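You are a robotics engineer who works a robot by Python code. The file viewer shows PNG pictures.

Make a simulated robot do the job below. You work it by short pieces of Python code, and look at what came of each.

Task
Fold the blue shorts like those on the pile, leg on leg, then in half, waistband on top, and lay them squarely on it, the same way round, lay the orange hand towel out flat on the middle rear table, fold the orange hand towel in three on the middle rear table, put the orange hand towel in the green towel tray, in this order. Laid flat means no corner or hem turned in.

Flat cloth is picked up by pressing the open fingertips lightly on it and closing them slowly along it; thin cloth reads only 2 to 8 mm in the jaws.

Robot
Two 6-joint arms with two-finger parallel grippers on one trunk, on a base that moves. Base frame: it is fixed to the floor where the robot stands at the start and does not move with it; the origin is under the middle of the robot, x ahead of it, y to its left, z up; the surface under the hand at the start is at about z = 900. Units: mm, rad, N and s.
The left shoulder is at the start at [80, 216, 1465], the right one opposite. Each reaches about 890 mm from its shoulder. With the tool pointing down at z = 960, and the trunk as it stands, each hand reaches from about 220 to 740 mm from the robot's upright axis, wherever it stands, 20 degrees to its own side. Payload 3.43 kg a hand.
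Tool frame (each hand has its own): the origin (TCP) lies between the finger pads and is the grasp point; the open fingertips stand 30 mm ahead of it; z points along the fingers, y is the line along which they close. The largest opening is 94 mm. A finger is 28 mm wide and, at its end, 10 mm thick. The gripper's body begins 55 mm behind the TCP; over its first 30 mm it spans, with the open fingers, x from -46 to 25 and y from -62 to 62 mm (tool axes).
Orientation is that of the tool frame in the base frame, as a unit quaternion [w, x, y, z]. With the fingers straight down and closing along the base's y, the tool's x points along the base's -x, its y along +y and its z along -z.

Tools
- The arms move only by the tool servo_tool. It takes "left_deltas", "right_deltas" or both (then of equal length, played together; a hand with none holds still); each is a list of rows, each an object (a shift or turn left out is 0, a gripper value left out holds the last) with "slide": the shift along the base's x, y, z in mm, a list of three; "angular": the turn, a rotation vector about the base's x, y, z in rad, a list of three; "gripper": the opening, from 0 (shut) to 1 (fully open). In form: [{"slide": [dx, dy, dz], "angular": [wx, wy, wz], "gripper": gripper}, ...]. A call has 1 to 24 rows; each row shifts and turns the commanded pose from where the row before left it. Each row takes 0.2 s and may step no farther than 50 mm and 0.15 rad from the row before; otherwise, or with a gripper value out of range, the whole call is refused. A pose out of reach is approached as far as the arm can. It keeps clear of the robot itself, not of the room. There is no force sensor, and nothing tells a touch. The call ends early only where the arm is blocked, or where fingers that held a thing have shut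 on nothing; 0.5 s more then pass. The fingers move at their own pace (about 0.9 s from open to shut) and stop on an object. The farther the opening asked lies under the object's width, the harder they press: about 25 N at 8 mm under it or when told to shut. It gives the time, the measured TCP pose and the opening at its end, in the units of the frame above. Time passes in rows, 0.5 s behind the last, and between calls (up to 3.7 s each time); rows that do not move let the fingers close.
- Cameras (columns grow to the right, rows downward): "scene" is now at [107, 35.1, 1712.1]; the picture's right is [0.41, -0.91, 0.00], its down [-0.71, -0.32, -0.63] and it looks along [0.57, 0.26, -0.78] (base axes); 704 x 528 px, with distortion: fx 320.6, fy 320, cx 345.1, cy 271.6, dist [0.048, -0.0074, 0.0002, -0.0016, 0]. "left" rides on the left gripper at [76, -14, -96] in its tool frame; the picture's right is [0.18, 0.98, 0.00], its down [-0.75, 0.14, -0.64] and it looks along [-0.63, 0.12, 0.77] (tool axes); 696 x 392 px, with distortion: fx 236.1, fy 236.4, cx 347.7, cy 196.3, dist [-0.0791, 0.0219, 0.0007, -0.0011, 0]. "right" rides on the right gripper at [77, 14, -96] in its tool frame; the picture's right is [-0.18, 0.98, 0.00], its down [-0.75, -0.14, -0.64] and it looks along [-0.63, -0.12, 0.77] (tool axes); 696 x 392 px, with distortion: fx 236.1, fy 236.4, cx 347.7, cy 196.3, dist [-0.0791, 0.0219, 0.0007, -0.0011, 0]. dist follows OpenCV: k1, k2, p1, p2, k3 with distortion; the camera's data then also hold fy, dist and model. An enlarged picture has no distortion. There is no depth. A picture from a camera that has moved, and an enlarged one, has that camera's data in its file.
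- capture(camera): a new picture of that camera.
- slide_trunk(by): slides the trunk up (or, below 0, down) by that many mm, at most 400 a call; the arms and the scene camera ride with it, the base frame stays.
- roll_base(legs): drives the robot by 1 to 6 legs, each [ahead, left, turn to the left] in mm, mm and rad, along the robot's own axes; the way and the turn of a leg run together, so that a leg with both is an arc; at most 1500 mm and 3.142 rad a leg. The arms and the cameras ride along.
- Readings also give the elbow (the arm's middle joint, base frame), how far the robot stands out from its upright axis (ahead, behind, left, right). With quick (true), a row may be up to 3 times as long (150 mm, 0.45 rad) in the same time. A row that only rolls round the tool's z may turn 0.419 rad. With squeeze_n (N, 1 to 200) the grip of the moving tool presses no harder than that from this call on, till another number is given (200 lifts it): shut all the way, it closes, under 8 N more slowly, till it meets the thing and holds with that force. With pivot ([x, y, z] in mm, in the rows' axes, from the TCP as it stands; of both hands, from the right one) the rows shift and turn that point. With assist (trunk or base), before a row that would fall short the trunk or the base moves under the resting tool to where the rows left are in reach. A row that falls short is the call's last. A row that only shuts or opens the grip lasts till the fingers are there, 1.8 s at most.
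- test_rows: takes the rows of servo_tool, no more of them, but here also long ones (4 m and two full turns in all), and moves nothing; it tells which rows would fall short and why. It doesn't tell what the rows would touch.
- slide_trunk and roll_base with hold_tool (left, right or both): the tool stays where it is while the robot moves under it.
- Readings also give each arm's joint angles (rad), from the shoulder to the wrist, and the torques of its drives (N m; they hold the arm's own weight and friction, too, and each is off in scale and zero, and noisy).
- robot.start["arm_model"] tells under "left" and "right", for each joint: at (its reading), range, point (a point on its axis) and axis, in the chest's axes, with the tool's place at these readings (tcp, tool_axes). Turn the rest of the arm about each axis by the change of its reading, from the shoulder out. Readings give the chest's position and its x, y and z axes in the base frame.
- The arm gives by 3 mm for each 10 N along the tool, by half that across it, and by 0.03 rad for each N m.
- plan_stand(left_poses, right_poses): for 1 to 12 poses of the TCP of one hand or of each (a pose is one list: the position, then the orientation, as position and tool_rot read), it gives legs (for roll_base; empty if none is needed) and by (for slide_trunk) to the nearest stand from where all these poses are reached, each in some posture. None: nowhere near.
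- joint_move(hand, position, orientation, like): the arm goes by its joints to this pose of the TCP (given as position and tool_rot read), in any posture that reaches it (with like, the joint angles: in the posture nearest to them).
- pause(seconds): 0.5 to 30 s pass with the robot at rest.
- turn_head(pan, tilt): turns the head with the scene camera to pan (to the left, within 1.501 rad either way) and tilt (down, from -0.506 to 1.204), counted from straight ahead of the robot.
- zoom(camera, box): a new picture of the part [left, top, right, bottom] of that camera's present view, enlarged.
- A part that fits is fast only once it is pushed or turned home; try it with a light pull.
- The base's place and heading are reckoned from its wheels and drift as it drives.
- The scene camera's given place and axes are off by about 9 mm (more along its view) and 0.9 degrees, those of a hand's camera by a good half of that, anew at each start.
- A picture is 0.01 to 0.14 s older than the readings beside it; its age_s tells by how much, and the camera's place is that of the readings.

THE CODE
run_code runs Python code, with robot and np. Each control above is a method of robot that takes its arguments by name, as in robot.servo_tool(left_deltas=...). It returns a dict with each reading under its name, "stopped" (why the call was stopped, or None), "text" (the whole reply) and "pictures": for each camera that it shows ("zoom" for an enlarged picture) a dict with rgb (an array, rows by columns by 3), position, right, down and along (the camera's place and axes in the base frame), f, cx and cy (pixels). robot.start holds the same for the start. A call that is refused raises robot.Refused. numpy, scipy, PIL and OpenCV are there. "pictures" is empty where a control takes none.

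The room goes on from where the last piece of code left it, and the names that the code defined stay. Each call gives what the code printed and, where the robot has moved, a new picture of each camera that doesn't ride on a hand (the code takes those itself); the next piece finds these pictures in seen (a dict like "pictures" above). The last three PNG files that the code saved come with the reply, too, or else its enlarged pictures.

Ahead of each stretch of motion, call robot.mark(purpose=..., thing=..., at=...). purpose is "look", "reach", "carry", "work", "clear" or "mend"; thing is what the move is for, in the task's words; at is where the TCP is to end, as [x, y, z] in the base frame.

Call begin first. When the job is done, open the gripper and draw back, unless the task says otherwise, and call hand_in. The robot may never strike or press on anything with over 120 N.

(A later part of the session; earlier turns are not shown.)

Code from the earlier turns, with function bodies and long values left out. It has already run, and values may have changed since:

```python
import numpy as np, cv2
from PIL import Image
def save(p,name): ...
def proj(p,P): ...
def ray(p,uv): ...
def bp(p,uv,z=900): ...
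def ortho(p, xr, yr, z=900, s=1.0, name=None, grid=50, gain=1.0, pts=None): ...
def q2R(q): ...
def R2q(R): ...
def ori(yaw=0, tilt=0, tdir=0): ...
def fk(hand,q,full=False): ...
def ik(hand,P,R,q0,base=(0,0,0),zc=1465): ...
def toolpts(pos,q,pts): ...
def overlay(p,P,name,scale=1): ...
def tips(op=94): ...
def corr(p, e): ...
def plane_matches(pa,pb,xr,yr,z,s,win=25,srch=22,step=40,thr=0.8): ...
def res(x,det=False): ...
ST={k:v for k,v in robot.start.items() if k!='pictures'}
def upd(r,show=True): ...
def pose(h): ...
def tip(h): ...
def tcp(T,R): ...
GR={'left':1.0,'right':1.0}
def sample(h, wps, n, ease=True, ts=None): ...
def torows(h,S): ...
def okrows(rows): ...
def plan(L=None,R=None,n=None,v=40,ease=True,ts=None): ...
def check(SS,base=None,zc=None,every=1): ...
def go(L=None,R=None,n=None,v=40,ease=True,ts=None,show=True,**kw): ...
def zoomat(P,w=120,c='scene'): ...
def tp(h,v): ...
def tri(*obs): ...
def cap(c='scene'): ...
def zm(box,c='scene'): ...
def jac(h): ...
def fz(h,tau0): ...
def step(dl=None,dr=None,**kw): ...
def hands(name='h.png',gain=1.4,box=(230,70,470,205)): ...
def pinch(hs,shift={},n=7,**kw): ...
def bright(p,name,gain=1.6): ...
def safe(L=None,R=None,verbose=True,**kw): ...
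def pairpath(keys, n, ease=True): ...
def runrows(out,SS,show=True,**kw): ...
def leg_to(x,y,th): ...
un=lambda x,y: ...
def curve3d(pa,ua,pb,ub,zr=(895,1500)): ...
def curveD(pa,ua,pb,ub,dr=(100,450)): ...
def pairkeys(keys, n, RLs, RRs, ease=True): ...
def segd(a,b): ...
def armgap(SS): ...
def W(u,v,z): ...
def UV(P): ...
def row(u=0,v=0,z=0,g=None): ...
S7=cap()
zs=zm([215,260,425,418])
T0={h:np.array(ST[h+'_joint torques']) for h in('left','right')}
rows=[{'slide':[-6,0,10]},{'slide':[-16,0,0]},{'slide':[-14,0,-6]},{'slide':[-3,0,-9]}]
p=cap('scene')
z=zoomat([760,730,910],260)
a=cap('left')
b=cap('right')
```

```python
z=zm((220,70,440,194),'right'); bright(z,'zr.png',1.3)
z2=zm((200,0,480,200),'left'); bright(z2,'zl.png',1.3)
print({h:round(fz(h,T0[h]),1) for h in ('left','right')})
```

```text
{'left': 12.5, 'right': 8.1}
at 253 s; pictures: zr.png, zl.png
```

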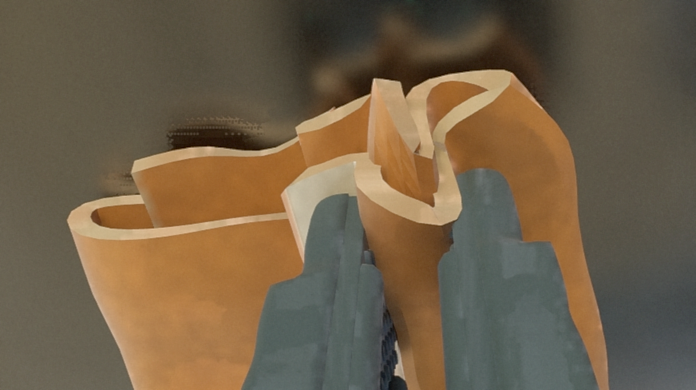

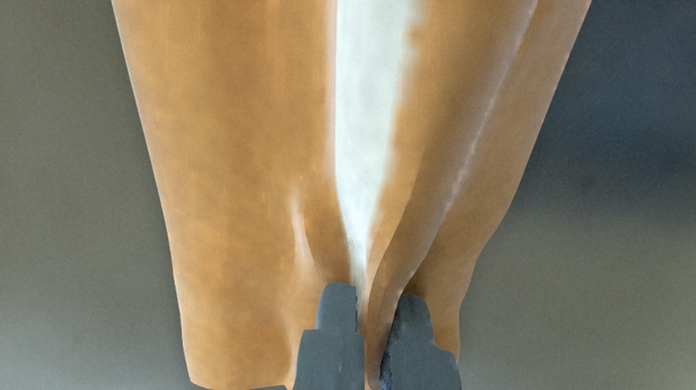

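```python
robot.mark(purpose='mend',thing='orange hand towel',at=[724,730,951])
n=7; g=np.linspace(0.14,0.66,n)
rowsL=[{'slide':[0,0,3.0]}]; rowsR=[{'slide':[0,0,2.0]}]
for i in range(n):
    rowsL.append({'slide':[0.9,0,-0.6],'gripper':float(round(g[i],3))})
    rowsR.append({'slide':[0.9,0,-0.6],'gripper':float(round(g[i],3))})
upd(robot.servo_tool(left_deltas=rowsL,right_deltas=rowsR)); GR['left']=GR['right']=0.66
print({h:round(fz(h,T0[h]),1) for h in ('left','right')})
z=zm((190,60,490,229),'right'); bright(z,'zr.png',1.3)
z2=zm((180,0,520,220),'left'); bright(z2,'zl.png',1.3)
z=zoomat([760,730,910],220); bright(z,'z.png',1.3)
```

```text
t 254.8 stopped None base [367.7, 573.2, 0.088] chest z 1481.3
  left [719.9, 848.0, 945.6] tip [720.2 847.9 915.6] open 61.4 q [0.093, -0.176, 0.0, 1.963, 0.005, -1.78, 1.398] tau [-0.52, 4.7, 0.44, 5.24, -0.15, 0.26, 0.05]
  right [726.8, 612.8, 945.1] tip [727.  613.  915.1] open 61.1 q [-0.675, -0.003, 0.0, 1.789, 0.0, -1.775, -0.81] tau [0.61, 5.2, -1.59, 4.65, -0.21, 0.14, 0.06]
{'left': -0.9, 'right': 1.3}
at 255 s; pictures: scene, zr.png, zl.png, z.png
```

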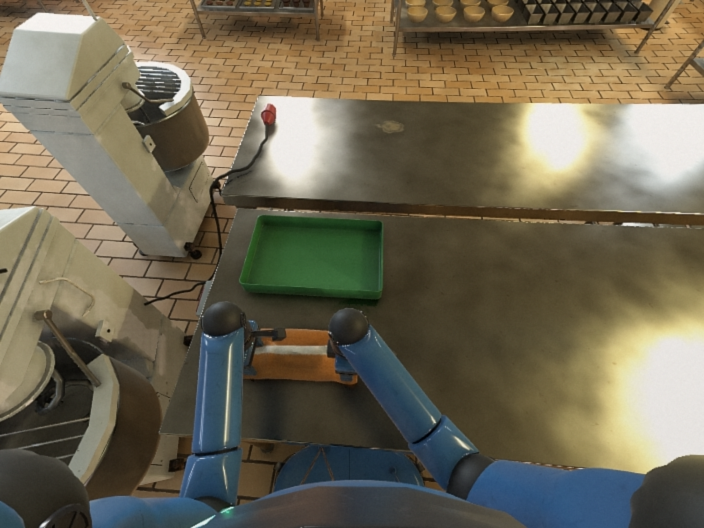

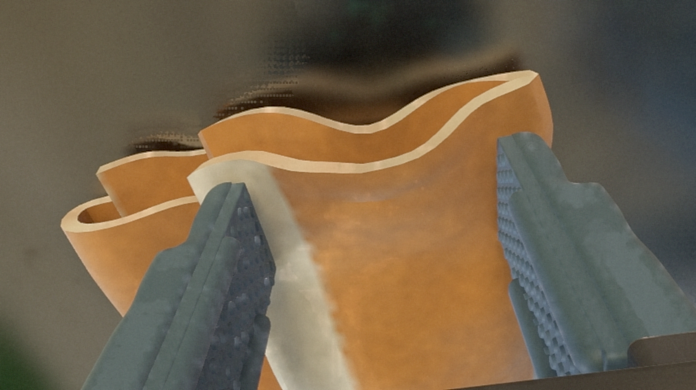

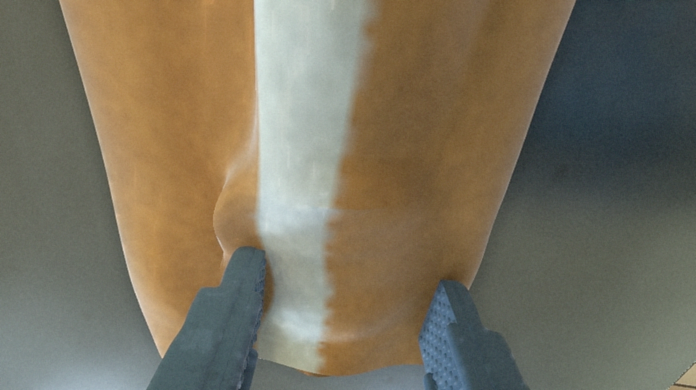

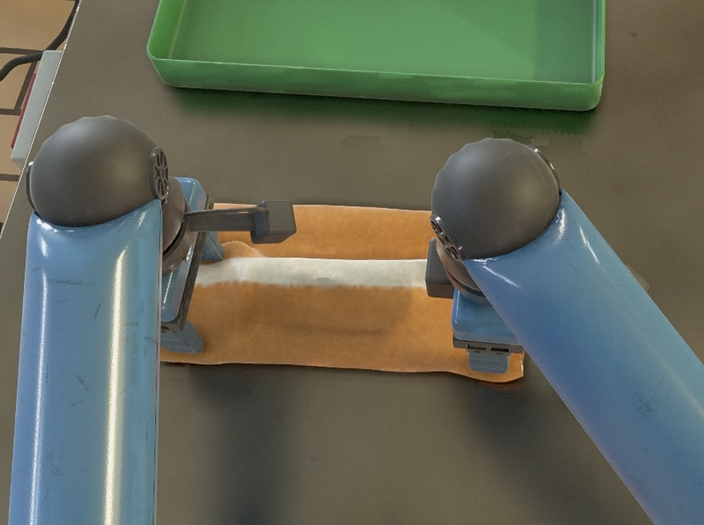

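```python
z=zoomat([760,730,910],220)
ortho(z,(640,900),(540,930),z=912,s=2.2,name='o.png',gain=1.3)
pr=cap('right'); pl=cap('left')
ortho(pr,(640,860),(520,680),z=912,s=4,name='or.png',gain=1.3,grid=20)
ortho(pl,(640,860),(680,920),z=912,s=3.2,name='ol.png',gain=1.3,grid=20)
```

```text
at 255 s; pictures: o.png, or.png, ol.png
```

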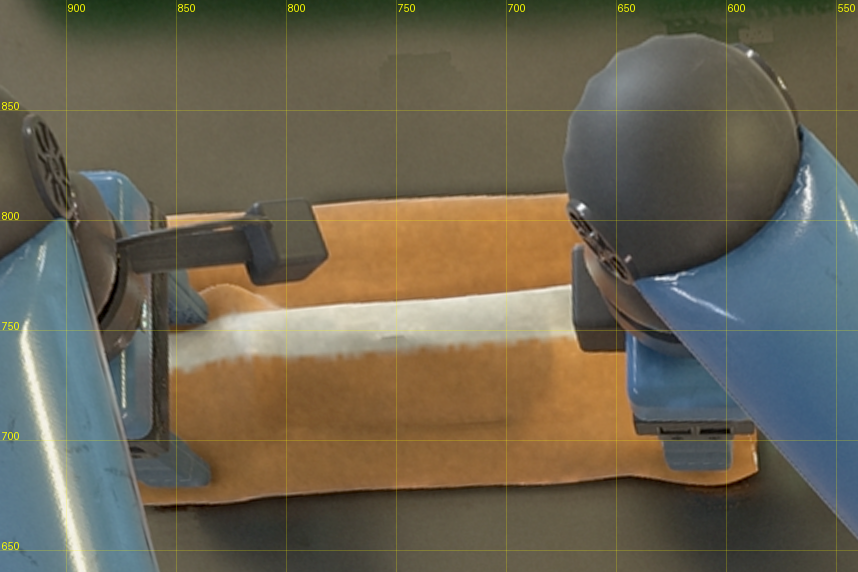

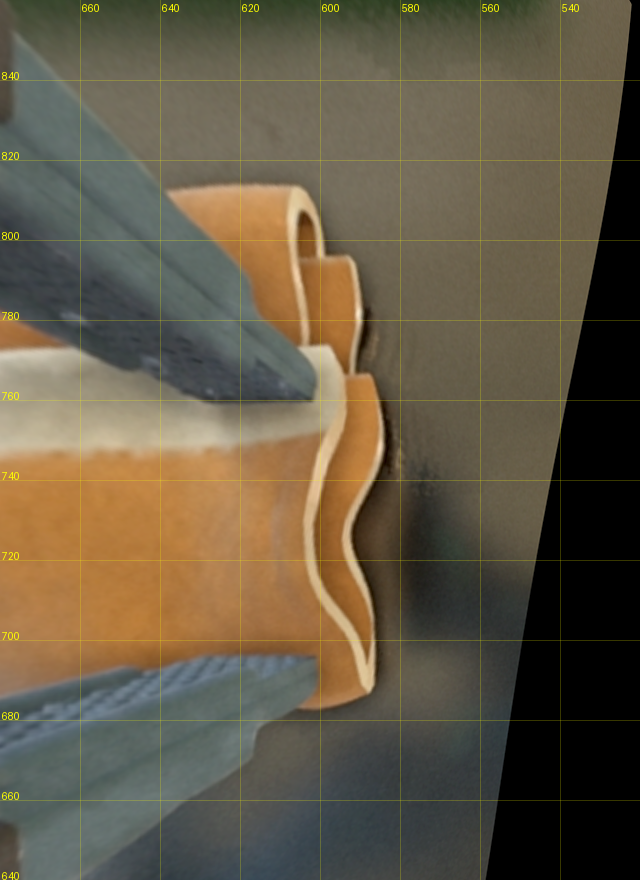

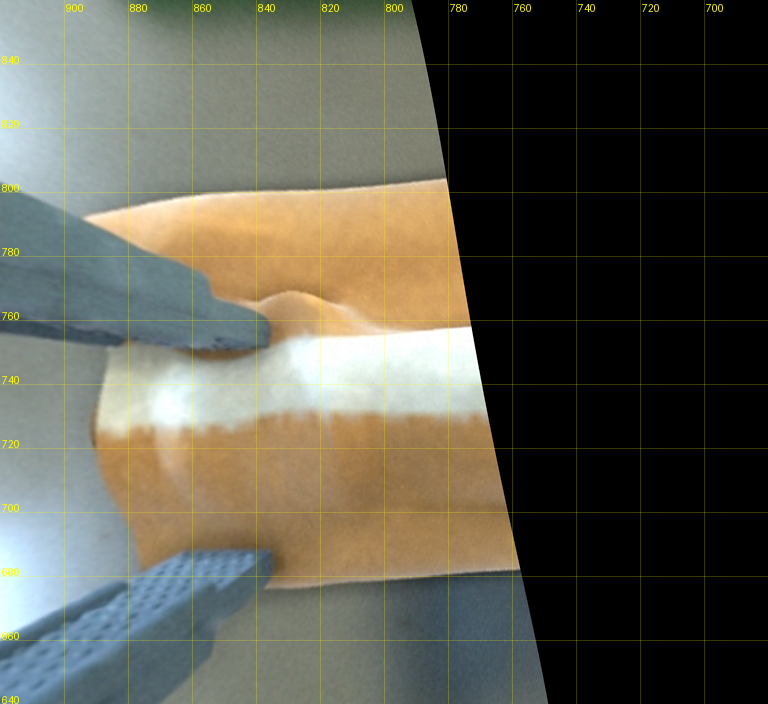

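```python
robot.mark(purpose='mend',thing='orange hand towel',at=[753,742,941])
Rv=ori(93)
L=[((723,849,934),None,0.66),((741,853,936),Rv,0.52),((746,854,917),Rv,0.52)]
R=[((730,615,934),None,0.66),((754,628,936),Rv,0.52),((759,630,917),Rv,0.52)]
safe(L,R,n=7)
for h in('left','right'): T0[h]=np.array(ST[h+'_joint torques'])
z=zm((190,60,490,229),'right'); bright(z,'zr.png',1.3)
z2=zm((180,0,520,220),'left'); bright(z2,'zl.png',1.3)
z=zoomat([760,730,910],220); ortho(z,(640,900),(540,930),z=912,s=2.2,name='o.png',gain=1.3)
```

```text
left 7 rows; worst 0.0 qmin [ 0.1  -0.16  0.    1.88 -0.   -1.85  1.39] qmax [ 0.1  -0.09  0.    1.99  0.   -1.8   1.44] elbow low [ 428.  795. 1117.]
right 7 rows; worst 0.0 qmin [-0.67  0.01  0.    1.66  0.   -1.83 -0.89] qmax [-0.65  0.11  0.    1.82  0.   -1.77 -0.81] elbow low [ 496.  393. 1119.]
t 256.8 stopped None base [367.8, 573.2, 0.088] chest z 1481.4
  left [748.0, 854.0, 946.1] tip [747.7 853.9 916.1] open 48.0 q [0.094, -0.089, 0.0, 1.883, 0.003, -1.801, 1.44] tau [-0.34, 5.59, 0.4, 6.01, -0.06, -0.06, -0.01]
  right [760.5, 629.8, 945.4] tip [760.4 629.6 915.4] open 48.6 q [-0.649, 0.103, 0.0, 1.665, -0.002, -1.773, -0.888] tau [0.28, 7.64, -1.7, 5.54, 0.11, 0.01, 0.04]
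at 257 s; pictures: scene, zr.png, zl.png, o.png
```

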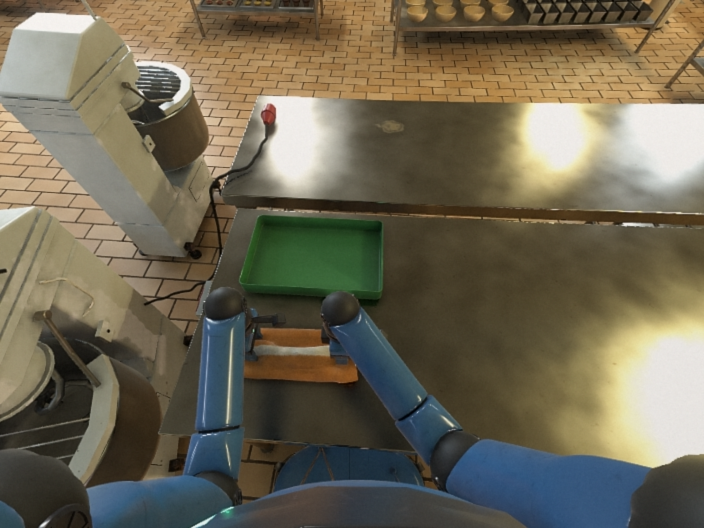

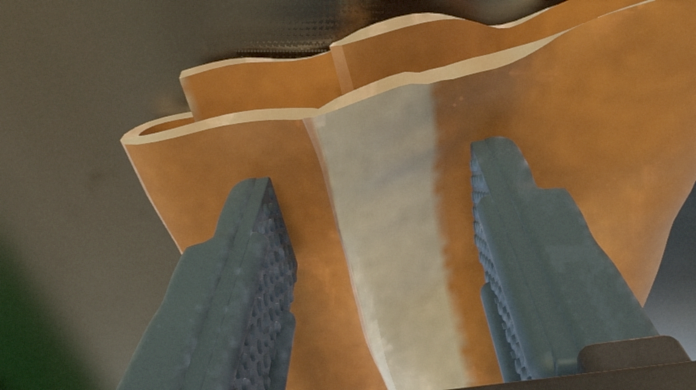

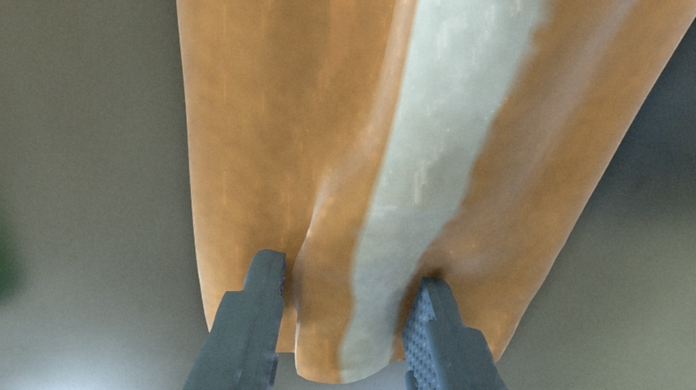

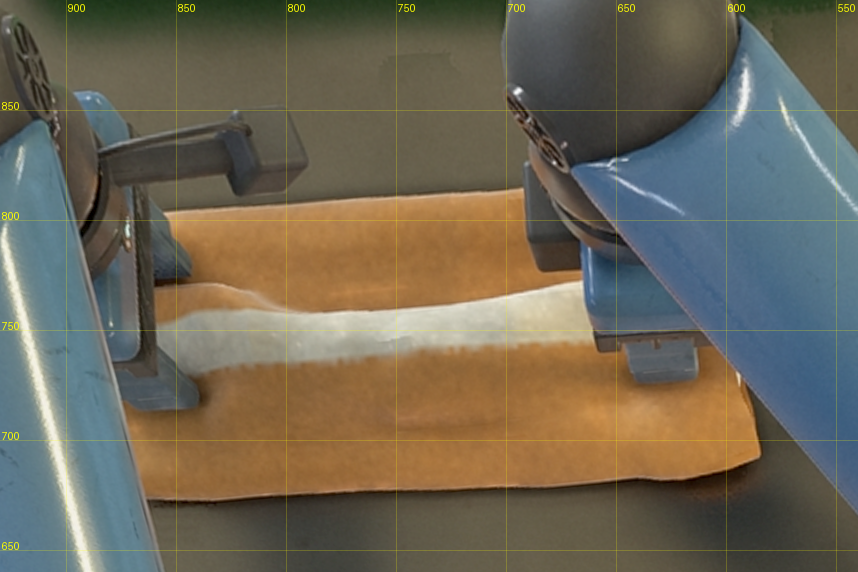

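```python
step([0,0,-6.0],[0,0,-5.5])
n=5; g=np.linspace(0.52,0.86,n+1)[1:]; d=(0.86-0.52)*94/2/n
rows=[{'slide':[round(d,2),0.15,0],'gripper':float(round(x,3))} for x in g]
upd(robot.servo_tool(left_deltas=rows,right_deltas=rows)); GR['left']=GR['right']=0.86
print({h:round(fz(h,T0[h]),1) for h in ('left','right')})
z=zm((170,50,510,241),'right'); bright(z,'zr.png',1.3)
z2=zm((160,0,540,230),'left'); bright(z2,'zl.png',1.3)
z=zoomat([760,730,910],220); ortho(z,(640,900),(540,930),z=912,s=2.2,name='o.png',gain=1.3)
```

```text
None [('left', array([748. , 853.7, 913.3]), 6.7), ('right', array([760.2, 629.8, 912.8]), 5.3)]
t 258.7 stopped None base [367.7, 573.2, 0.088] chest z 1481.3
  left [762.6, 854.3, 941.1] tip [762.1 854.2 911.1] open 80.6 q [0.084, -0.045, 0.0, 1.819, 0.0, -1.791, 1.449] tau [-0.61, 6.23, 0.41, 5.71, 0.02, 0.36, -0.02]
  right [775.2, 630.6, 941.4] tip [774.7 630.5 911.4] open 80.6 q [-0.62, 0.141, 0.0, 1.602, 0.009, -1.761, -0.916] tau [1.15, 7.55, -1.74, 4.72, -0.38, 0.27, 0.05]
{'left': -0.6, 'right': 1.1}
at 259 s; pictures: scene, zr.png, zl.png, o.png
```

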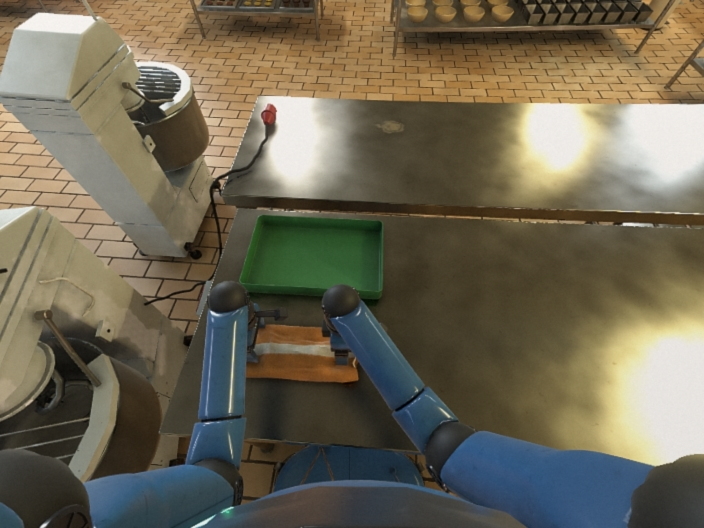

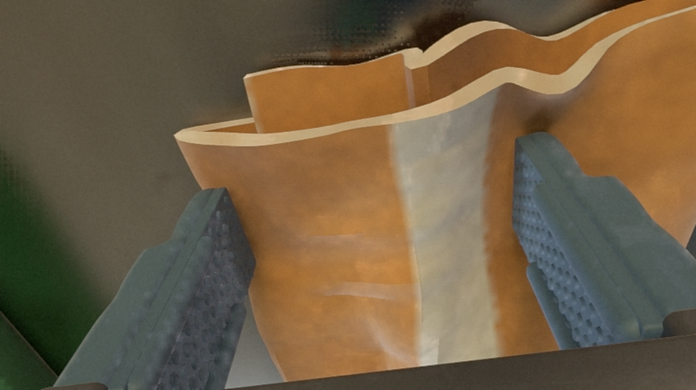

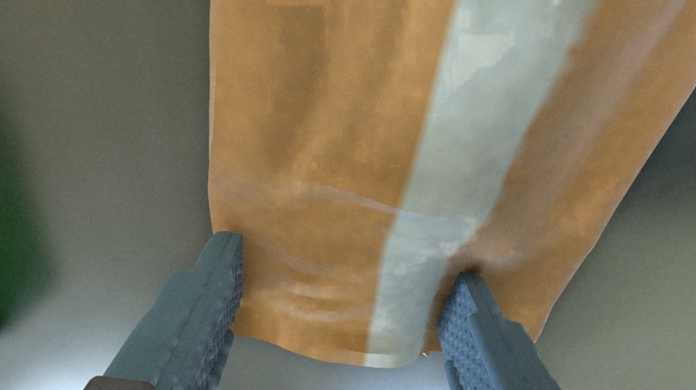

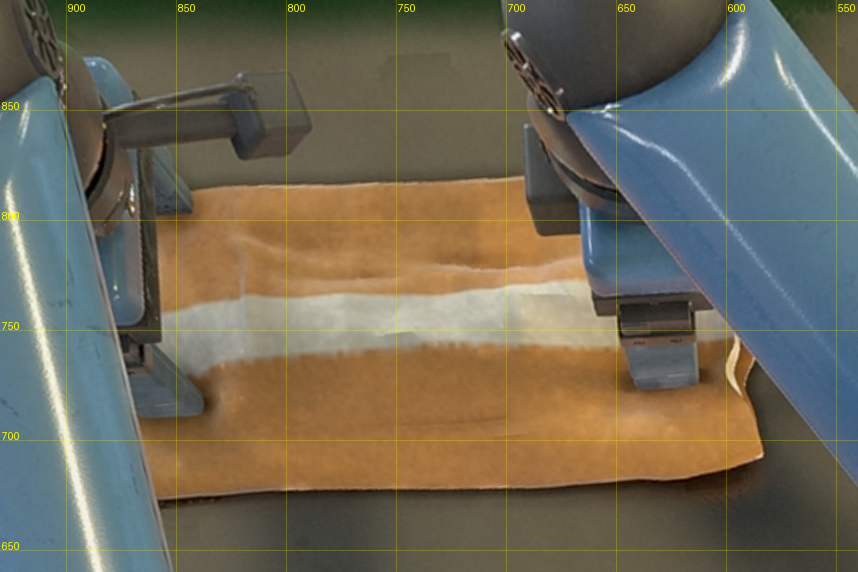

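```python
import os,glob,time
print(os.getcwd())
for f in sorted(glob.glob('*.png'),key=os.path.getmtime): print(f,int(os.path.getmtime(f))%100000)
for k,v in list(globals().items()):
    if isinstance(v,dict) and 'rgb' in v: print(k,np.asarray(v['rgb']).shape,np.round(v['position']),round(v['f']))
```

```text
/workdir/runs/start0
z1.png 40865
z2.png 40866
z3.png 40867
z4.png 40900
z5.png 40901
z6.png 40902
z7.png 40983
z8.png 41106
z9.png 41106
o2.png 41403
l0.png 41440
r0.png 41441
a.png 41462
b.png 41462
g2.png 44967
g3.png 44967
o1.png 45193
o0.png 45351
g1.png 45898
s.png 54681
h.png 54683
z.png 54730
or.png 54747
ol.png 54748
zr.png 54855
zl.png 54856
o.png 54857
p (528, 704, 3) [ 489.  588. 1719.] 321
z1 (525, 704, 3) [ 107.   35. 1712.] 938
z2 (390, 696, 3) [ 783.  779. 1033.] 372
z3 (525, 704, 3) [ 107.   35. 1712.] 941
S0 (528, 704, 3) [ 107.   35. 1712.] 321
S1 (528, 704, 3) [ 104.  -50. 1720.] 321
z4 (525, 704, 3) [ 104.  -50. 1720.] 1401
z5 (525, 704, 3) [ 104.  -50. 1720.] 1868
z6 (525, 704, 3) [ 104.  -50. 1720.] 671
R0 (392, 696, 3) [ 512.    0. 1097.] 236
L0 (392, 696, 3) [ 229.  385. 1094.] 236
z7 (525, 704, 3) [ 104.  -50. 1720.] 619
z8 (525, 704, 3) [ 104.  -50. 1720.] 2870
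zg (525, 704, 3) [ 104.  -50. 1720.] 2255
pr (392, 696, 3) [ 717.  548. 1035.] 236
zc (525, 704, 3) [ 362.  210. 1632.] 683
zt (525, 704, 3) [ 383.  369. 1744.] 1182
a (392, 696, 3) [ 731.  772. 1043.] 236
b (392, 696, 3) [ 712.  548. 1038.] 236
S2 (528, 704, 3) [ 544.  123. 1703.] 321
za (525, 704, 3) [ 326.  515. 1743.] 1249
zb (525, 704, 3) [ 326.  515. 1678.] 2026
zp (525, 704, 3) [ 406. -525. 1742.] 768
L1 (392, 696, 3) [1098.  301. 1054.] 236
R1 (392, 696, 3) [ 997.  -63. 1055.] 236
zl (525, 704, 3) [ 545.  124. 1532.] 2817
zr (525, 704, 3) [ 545.  124. 1532.] 2810
zl2 (390, 696, 3) [1098.  301. 1054.] 798
zr2 (390, 696, 3) [ 997.  -63. 1055.] 796
z (525, 704, 3) [ 489.  589. 1719.] 1030
S3 (528, 704, 3) [ 351.  123. 1632.] 321
z_a (525, 704, 3) [ 405. -526. 1742.] 2802
z_b (525, 704, 3) [ 349.  123. 1632.] 2240
hl (390, 696, 3) [ 752.  319. 1333.] 593
hr (390, 696, 3) [ 669.   78. 1318.] 373
S4 (528, 704, 3) [ 362.  210. 1632.] 321
S5 (528, 704, 3) [ 406. -526. 1742.] 321
zs (525, 704, 3) [ 488.  589. 1720.] 1073
S6 (528, 704, 3) [ 325.  517. 1742.] 321
zt2 (525, 704, 3) [ 325.  517. 1742.] 1440
hl2 (390, 696, 3) [ 850.  509. 1533.] 710
Lc (392, 696, 3) [ 973.  257. 1177.] 236
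Rc (392, 696, 3) [ 889.   16. 1164.] 236
hr2 (390, 696, 3) [522. 562. 993.] 377
hr3 (390, 696, 3) [664. 649. 995.] 587
hl3 (390, 696, 3) [ 850.  508. 1532.] 854
S7 (528, 704, 3) [ 383.  369. 1744.] 321
S8 (528, 704, 3) [ 491.  590. 1624.] 321
pl (392, 696, 3) [ 735.  772. 1038.] 236
at 259 s; pictures: none, as the robot has not moved
```

```python
ims=[np.asarray(globals()[k]['rgb']) for k in ('zt','zt2','za','zb')]
bright(np.vstack([np.hstack(ims[:2]),np.hstack(ims[2:])]),'a.png',1.2)
ims=[np.asarray(globals()[k]['rgb']) for k in ('S6','S7','S8')]+[np.pad(np.asarray(zs['rgb']),((0,3),(0,0),(0,0)))]
bright(np.vstack([np.hstack(ims[:2]),np.hstack(ims[2:])]),'b.png',1.2)
```

```text
at 259 s; pictures: a.png, b.png
```

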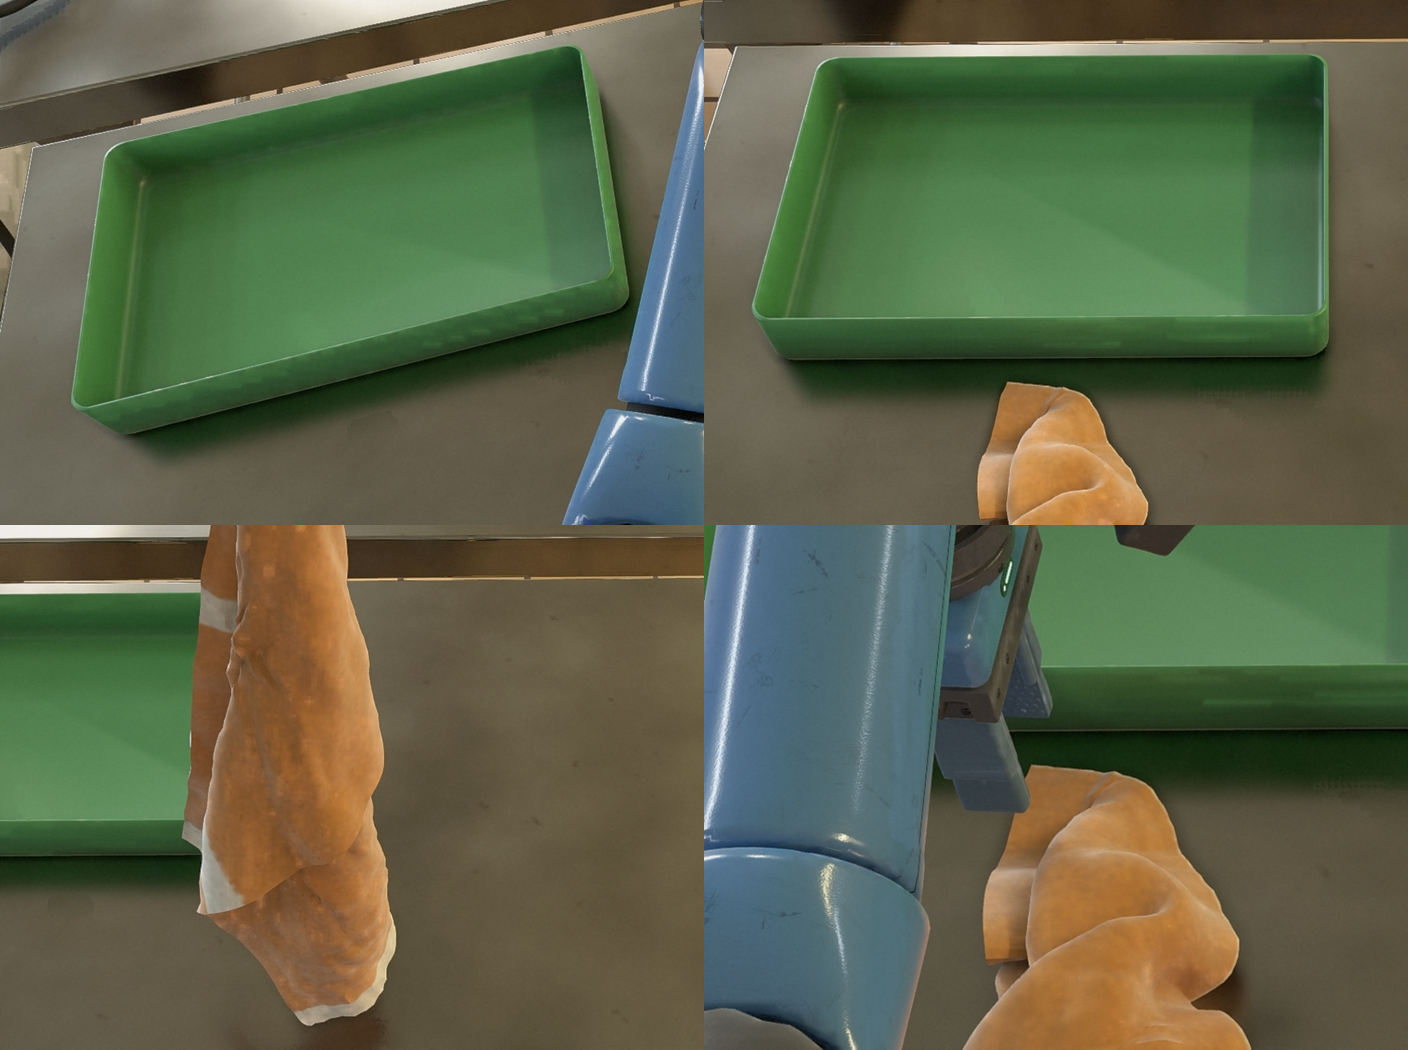

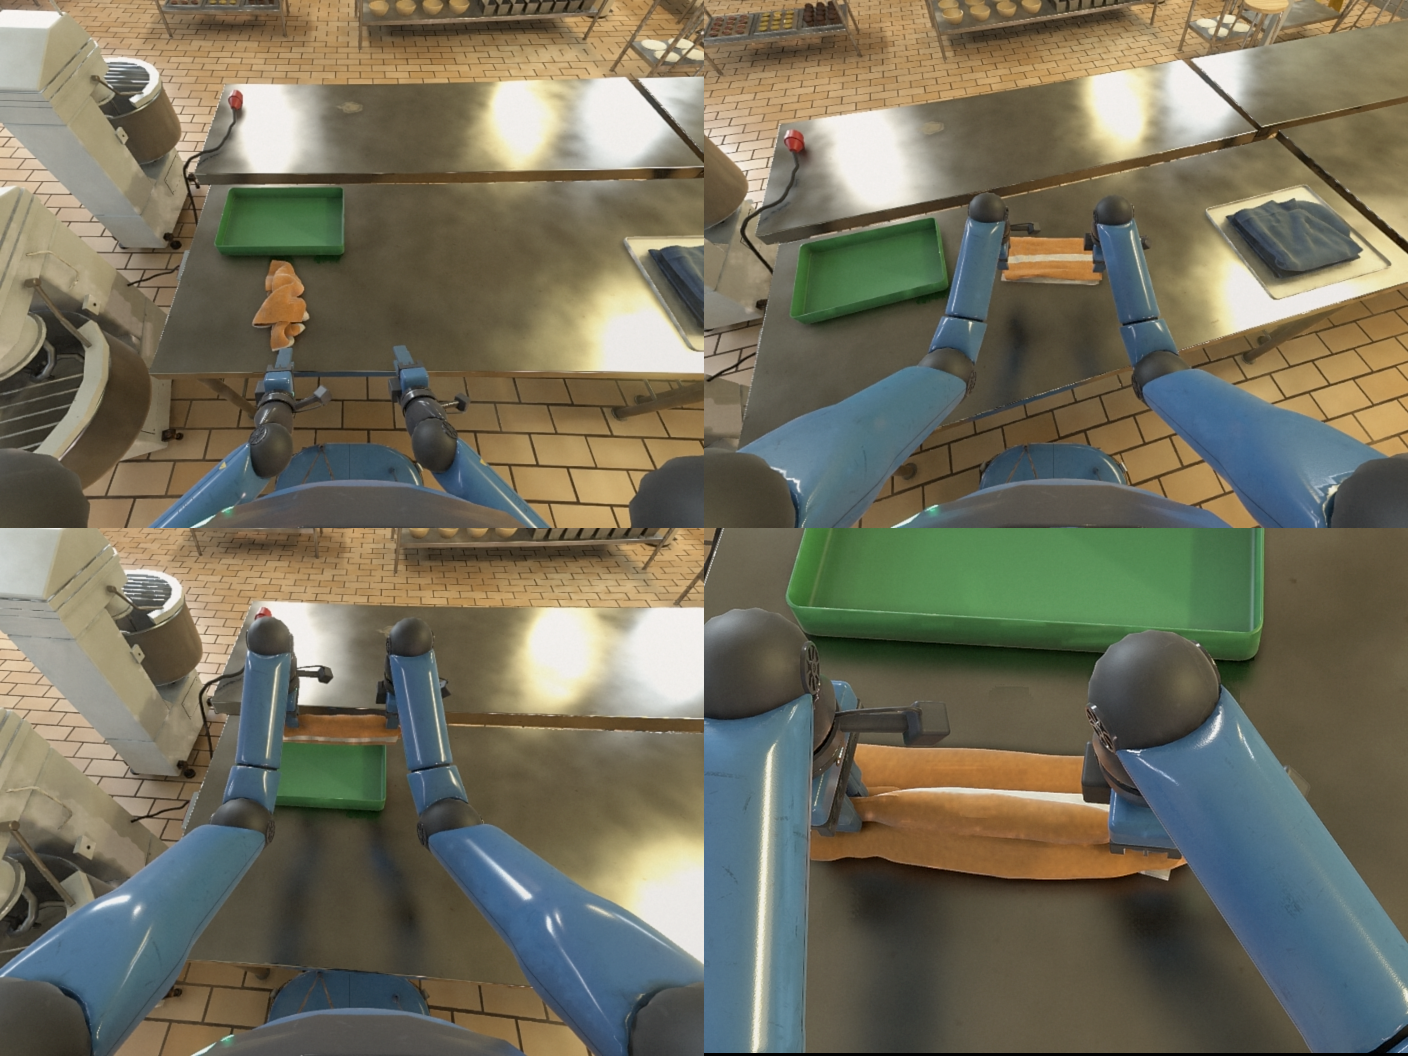

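```python
c=bp(S7,np.array([[348,260]]),910)[0]; print(c)
ortho(S7,(c[0]-150,c[0]+150),(c[1]-200,c[1]+200),z=910,s=2.2,name='a.png',gain=1.2,grid=0)
P=bp(S7,np.array([[348,237.5],[348,254.5],[348,260.5],[348,277.5],[348,282]]),910); print(P.round(), np.linalg.norm(np.diff(P,axis=0),axis=1).round())
Image.fromarray(np.asarray(S7['rgb'])[215:300,280:420]).resize((1120,680),Image.BICUBIC).save('b.png')
z=zm((170,0,620,253),'right'); bright(z,'zr.png',1.3)
```

```text
[938.9658977  216.59372955 910.        ]
[[1026.  193.  910.]
 [ 960.  211.  910.]
 [ 937.  217.  910.]
 [ 876.  234.  910.]
 [ 861.  238.  910.]] [69. 23. 63. 16.]
at 259 s; pictures: a.png, b.png, zr.png
```

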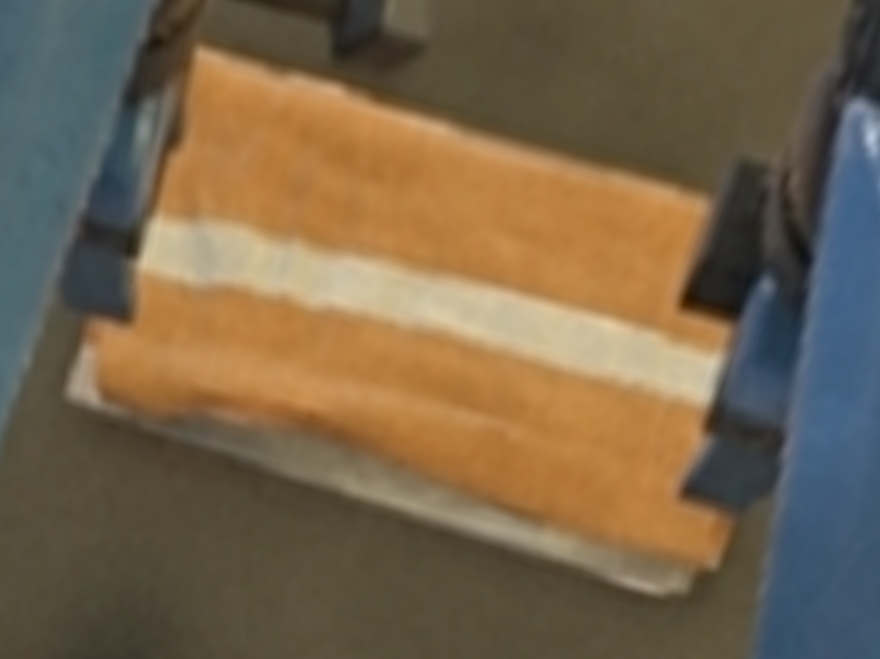

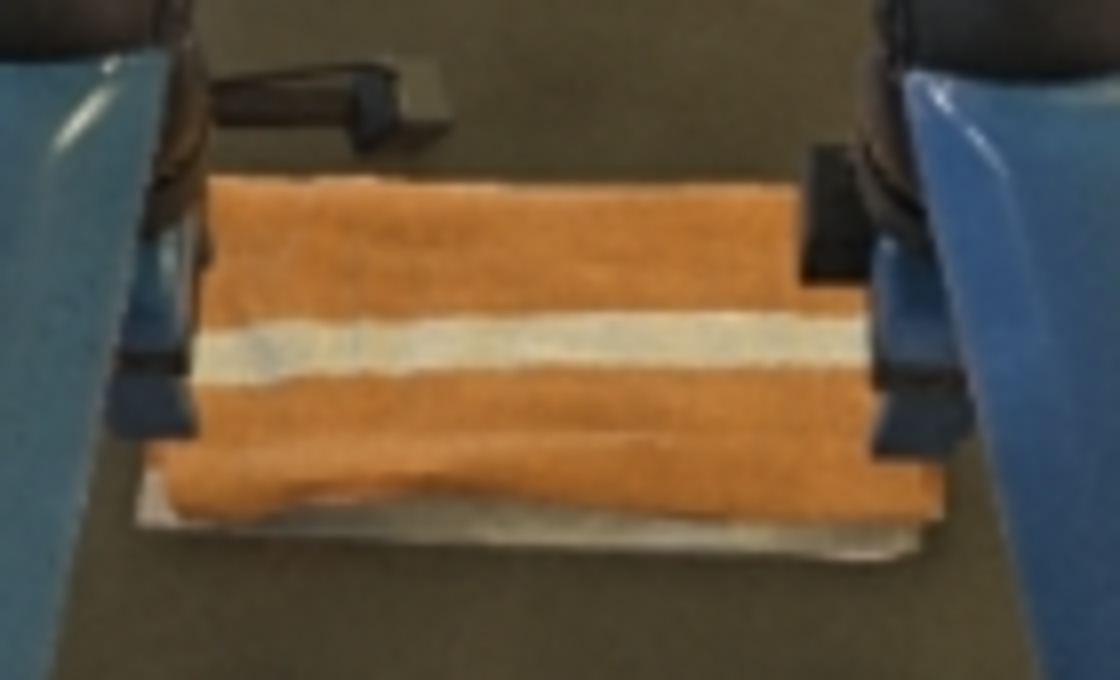

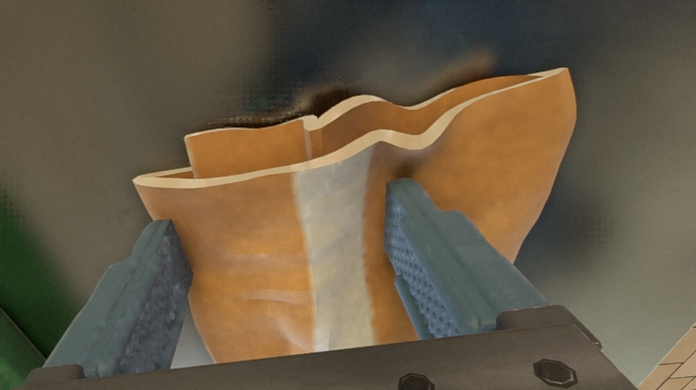

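```python
robot.mark(purpose='mend',thing='orange hand towel',at=[699,742,937])
Rt=ori(92.5,7,2.5)
L=[((762,854,931),None,0.86),((712,853,936),Rt,0.64),((696,852,917),Rt,0.64)]
R=[((775,630,931),None,0.86),((723,630,936),Rt,0.64),((707,630,917),Rt,0.64)]
safe(L,R,n=8)
for h in('left','right'): T0[h]=np.array(ST[h+'_joint torques'])
z=zm((130,30,510,244),'right'); bright(z,'zr.png',1.3)
z2=zm((130,0,510,214),'left'); bright(z2,'zl.png',1.3)
z=zoomat([760,730,910],220); ortho(z,(620,880),(540,930),z=912,s=2.2,name='o.png',gain=1.3)
```

```text
left 8 rows; worst 0.0 qmin [ 0.09 -0.3   0.    1.84 -0.   -1.85  1.39] qmax [ 0.14 -0.03  0.    2.09  0.02 -1.65  1.45] elbow low [ 440.  797. 1117.]
right 8 rows; worst 0.0 qmin [-0.8  -0.05  0.    1.62 -0.09 -1.82 -0.92] qmax [-0.62  0.16  0.    1.86  0.01 -1.71 -0.74] elbow low [ 479.  381. 1118.]
t 260.7 stopped None base [367.8, 573.2, 0.088] chest z 1481.4
  left [693.3, 851.6, 945.4] tip [697.3 851.8 915.7] open 60.5 q [0.138, -0.321, 0.0, 2.079, 0.023, -1.625, 1.393] tau [-0.24, 1.34, 0.41, 6.62, -0.06, -0.04, -0.02]
  right [705.1, 629.3, 944.7] tip [709.3 629.5 915. ] open 60.5 q [-0.815, -0.063, 0.0, 1.845, -0.105, -1.689, -0.731] tau [-0.22, 5.1, -1.0, 6.13, 0.07, 0.09, 0.02]
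at 261 s; pictures: scene, zr.png, zl.png, o.png
```

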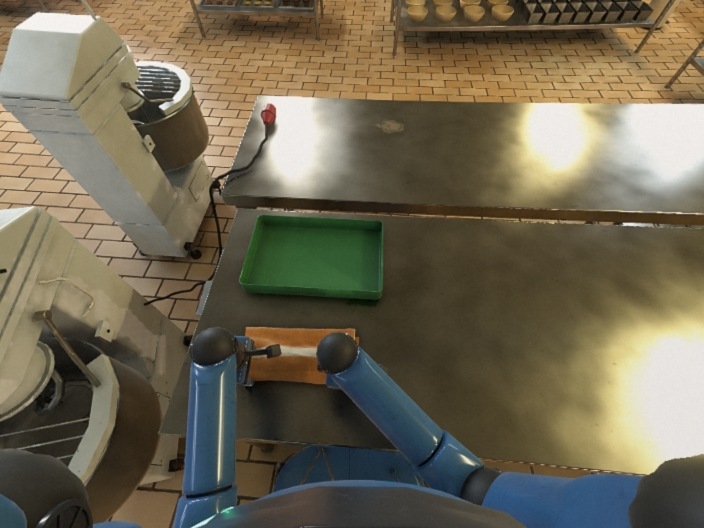

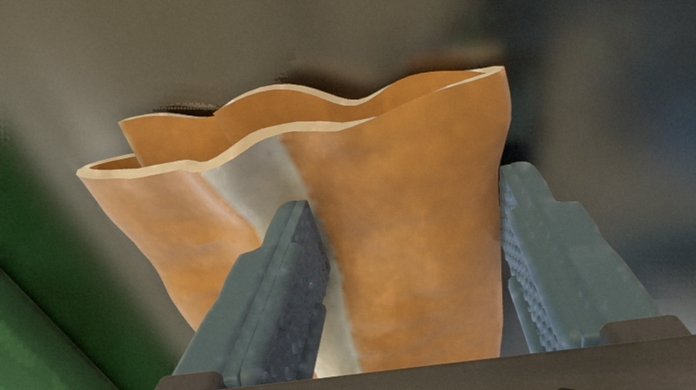

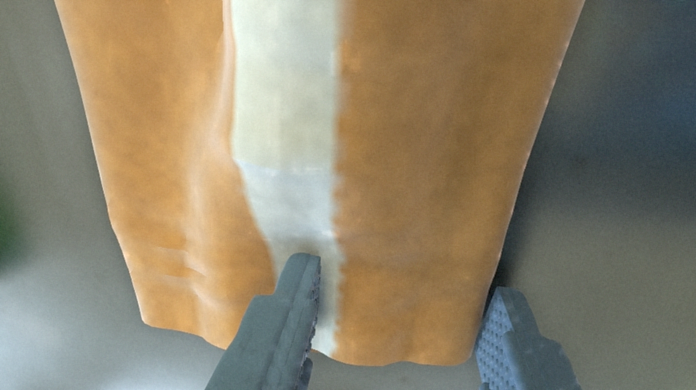

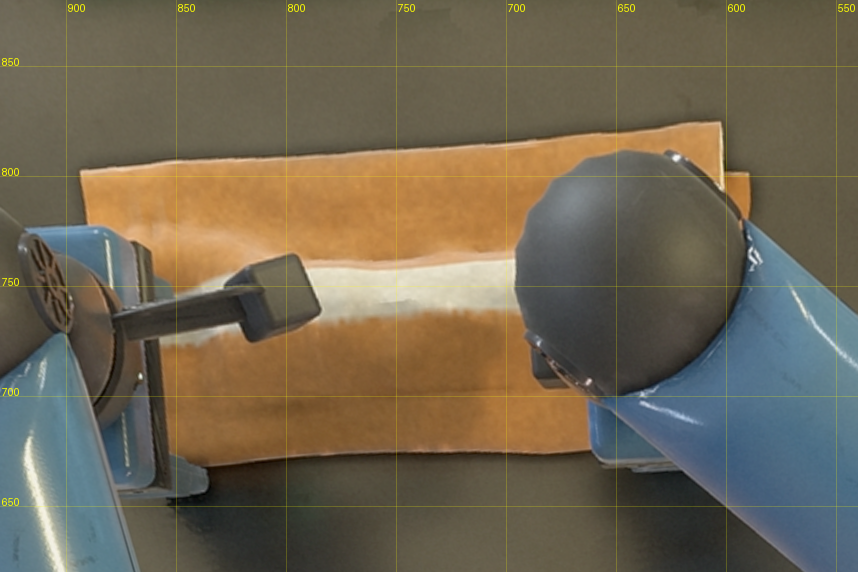

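```python
rl=[{'slide':[-5,0,-2]},{'slide':[0,0,-7.0]}]; rr=[{'slide':[-8,0,-2]},{'slide':[0,0,-6.5]}]
upd(robot.servo_tool(left_deltas=rl,right_deltas=rr))
print({h:round(fz(h,T0[h]),1) for h in ('left','right')})
z=zm((130,30,510,244),'right'); bright(z,'zr.png',1.3)
z2=zm((130,0,510,214),'left'); bright(z2,'zl.png',1.3)
```

```text
t 261.9 stopped None base [367.7, 573.2, 0.088] chest z 1481.3
  left [689.1, 851.9, 939.5] tip [693.5 852.2 909.8] open 60.8 q [0.143, -0.34, 0.0, 2.072, 0.024, -1.587, 1.386] tau [-0.39, -0.79, 0.4, 3.28, -0.12, -0.62, 0.01]
  right [695.9, 629.4, 938.2] tip [700.2 629.7 908.5] open 60.2 q [-0.838, -0.08, 0.0, 1.841, -0.11, -1.667, -0.707] tau [0.1, 3.69, -1.46, 3.79, 0.35, -0.22, -0.03]
{'left': 9.1, 'right': 5.5}
at 263 s; pictures: scene, zr.png, zl.png
```

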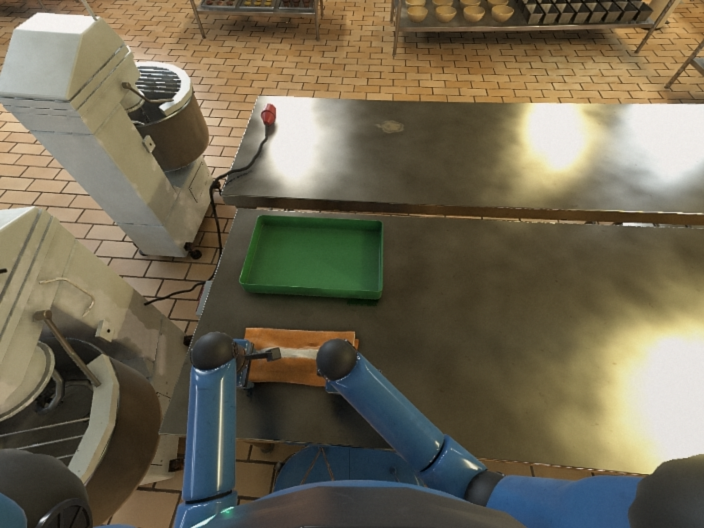

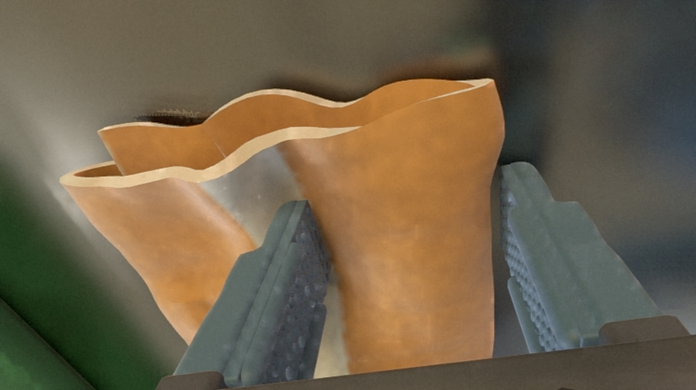

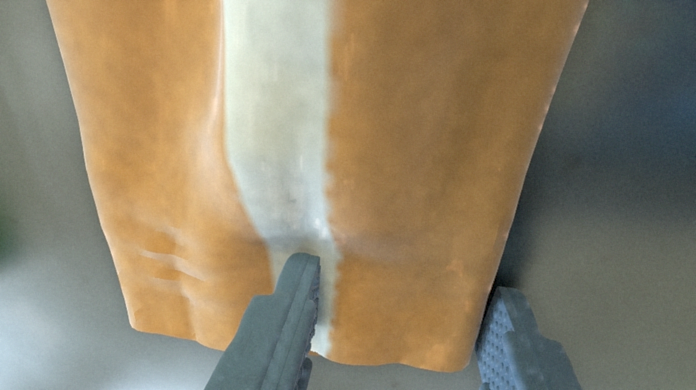

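```python
pinch(['left','right'],shift={'left':[18,0.8,3.5],'right':[18,0.8,2.5]},n=7)
print({h:round(fz(h,T0[h]),1) for h in ('left','right')})
z=zm((150,40,470,220),'right'); bright(z,'zr.png',1.3)
z2=zm((130,0,510,214),'left'); bright(z2,'zl.png',1.3)
z=zoomat([760,730,910],220); ortho(z,(620,880),(540,930),z=912,s=2.2,name='o.png',gain=1.3)
```

```text
t 269.1 stopped None base [367.8, 573.2, 0.088] chest z 1481.3
  left [705.6, 852.4, 943.6] tip [709.8 852.5 913.9] open 14.7 q [0.136, -0.288, 0.0, 2.046, 0.03, -1.621, 1.391] tau [0.54, 0.81, 0.38, 2.87, -0.46, -0.09, -0.05]
  right [713.1, 630.6, 940.7] tip [717.4 630.9 911. ] open 14.4 q [-0.798, -0.047, 0.0, 1.813, -0.105, -1.67, -0.74] tau [0.67, 4.43, -1.51, 4.42, -0.11, 0.02, -0.02]
{'left': 7.3, 'right': 3.4}
at 269 s; pictures: scene, zr.png, zl.png, o.png
```

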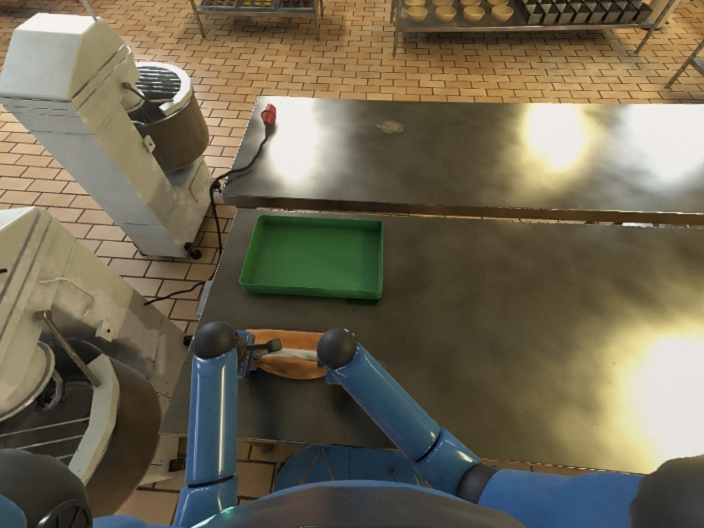

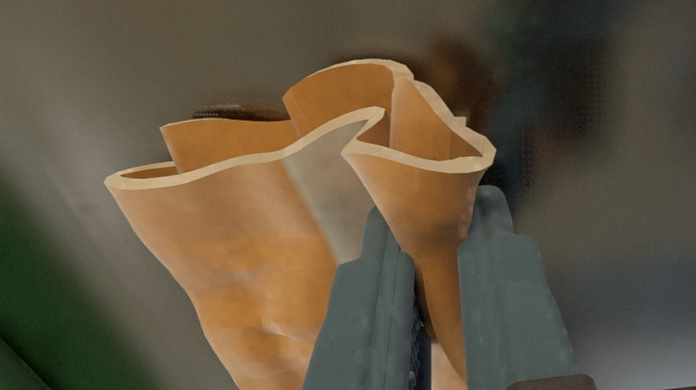

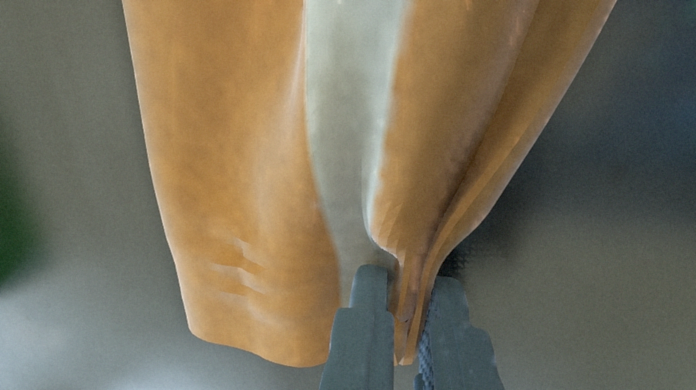

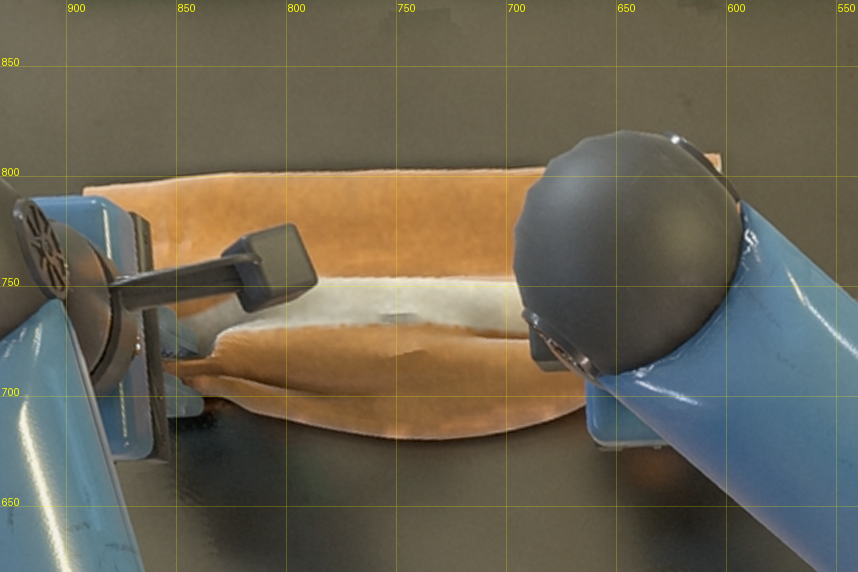

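```python
robot.mark(purpose='mend',thing='orange hand towel',at=[815,742,1065])
TL,TR=tip('left'),tip('right'); C=(TL+TR)/2; print(C)
out,SS=pairpath([(0.35,[C[0]+18,C[1],C[2]+55],0,3,0.5),(0.7,[C[0]+55,C[1],C[2]+108],0,6,1.5),(1.0,[C[0]+105,C[1],C[2]+125],0,6,2)],8)
check(SS); runrows(out,SS)
z=zoomat([815,740,990],260); bright(z,'z.png',1.3)
a=cap('left'); b=cap('right'); bright(np.vstack([a['rgb'],b['rgb']]),'h.png',1.4)
z=zm((190,40,470,198),'right'); bright(z,'zr.png',1.3)
```

```text
[713.6010581  741.69325848 912.45353333]
left 8 rows; worst 0.0 qmin [ 0.09 -0.28  0.    2.08  0.03 -1.92  1.39] qmax [ 0.14  0.04  0.    2.24  0.05 -1.65  1.45] elbow low [ 439.  797. 1117.]
right 8 rows; worst 0.0 qmin [-0.79 -0.04  0.    1.84 -0.18 -1.92 -0.96] qmax [-0.63  0.19  0.    2.01 -0.11 -1.7  -0.75] elbow low [ 482.  384. 1118.]
t 271.1 stopped None base [367.8, 573.2, 0.088] chest z 1481.3
  left [809.8, 854.4, 1063.3] tip [ 816.6  854.5 1034.1] open 12.5 q [0.082, 0.031, 0.0, 2.121, 0.037, -1.923, 1.457] tau [0.7, 7.95, 0.39, 7.1, -0.39, 0.44, -0.03]
  right [817.9, 628.5, 1062.0] tip [ 824.9  628.7 1032.8] open 13.4 q [-0.628, 0.185, 0.0, 1.92, -0.159, -1.918, -0.958] tau [0.17, 8.74, -1.34, 6.31, -0.51, 0.14, 0.03]
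at 272 s; pictures: scene, z.png, h.png, zr.png
```

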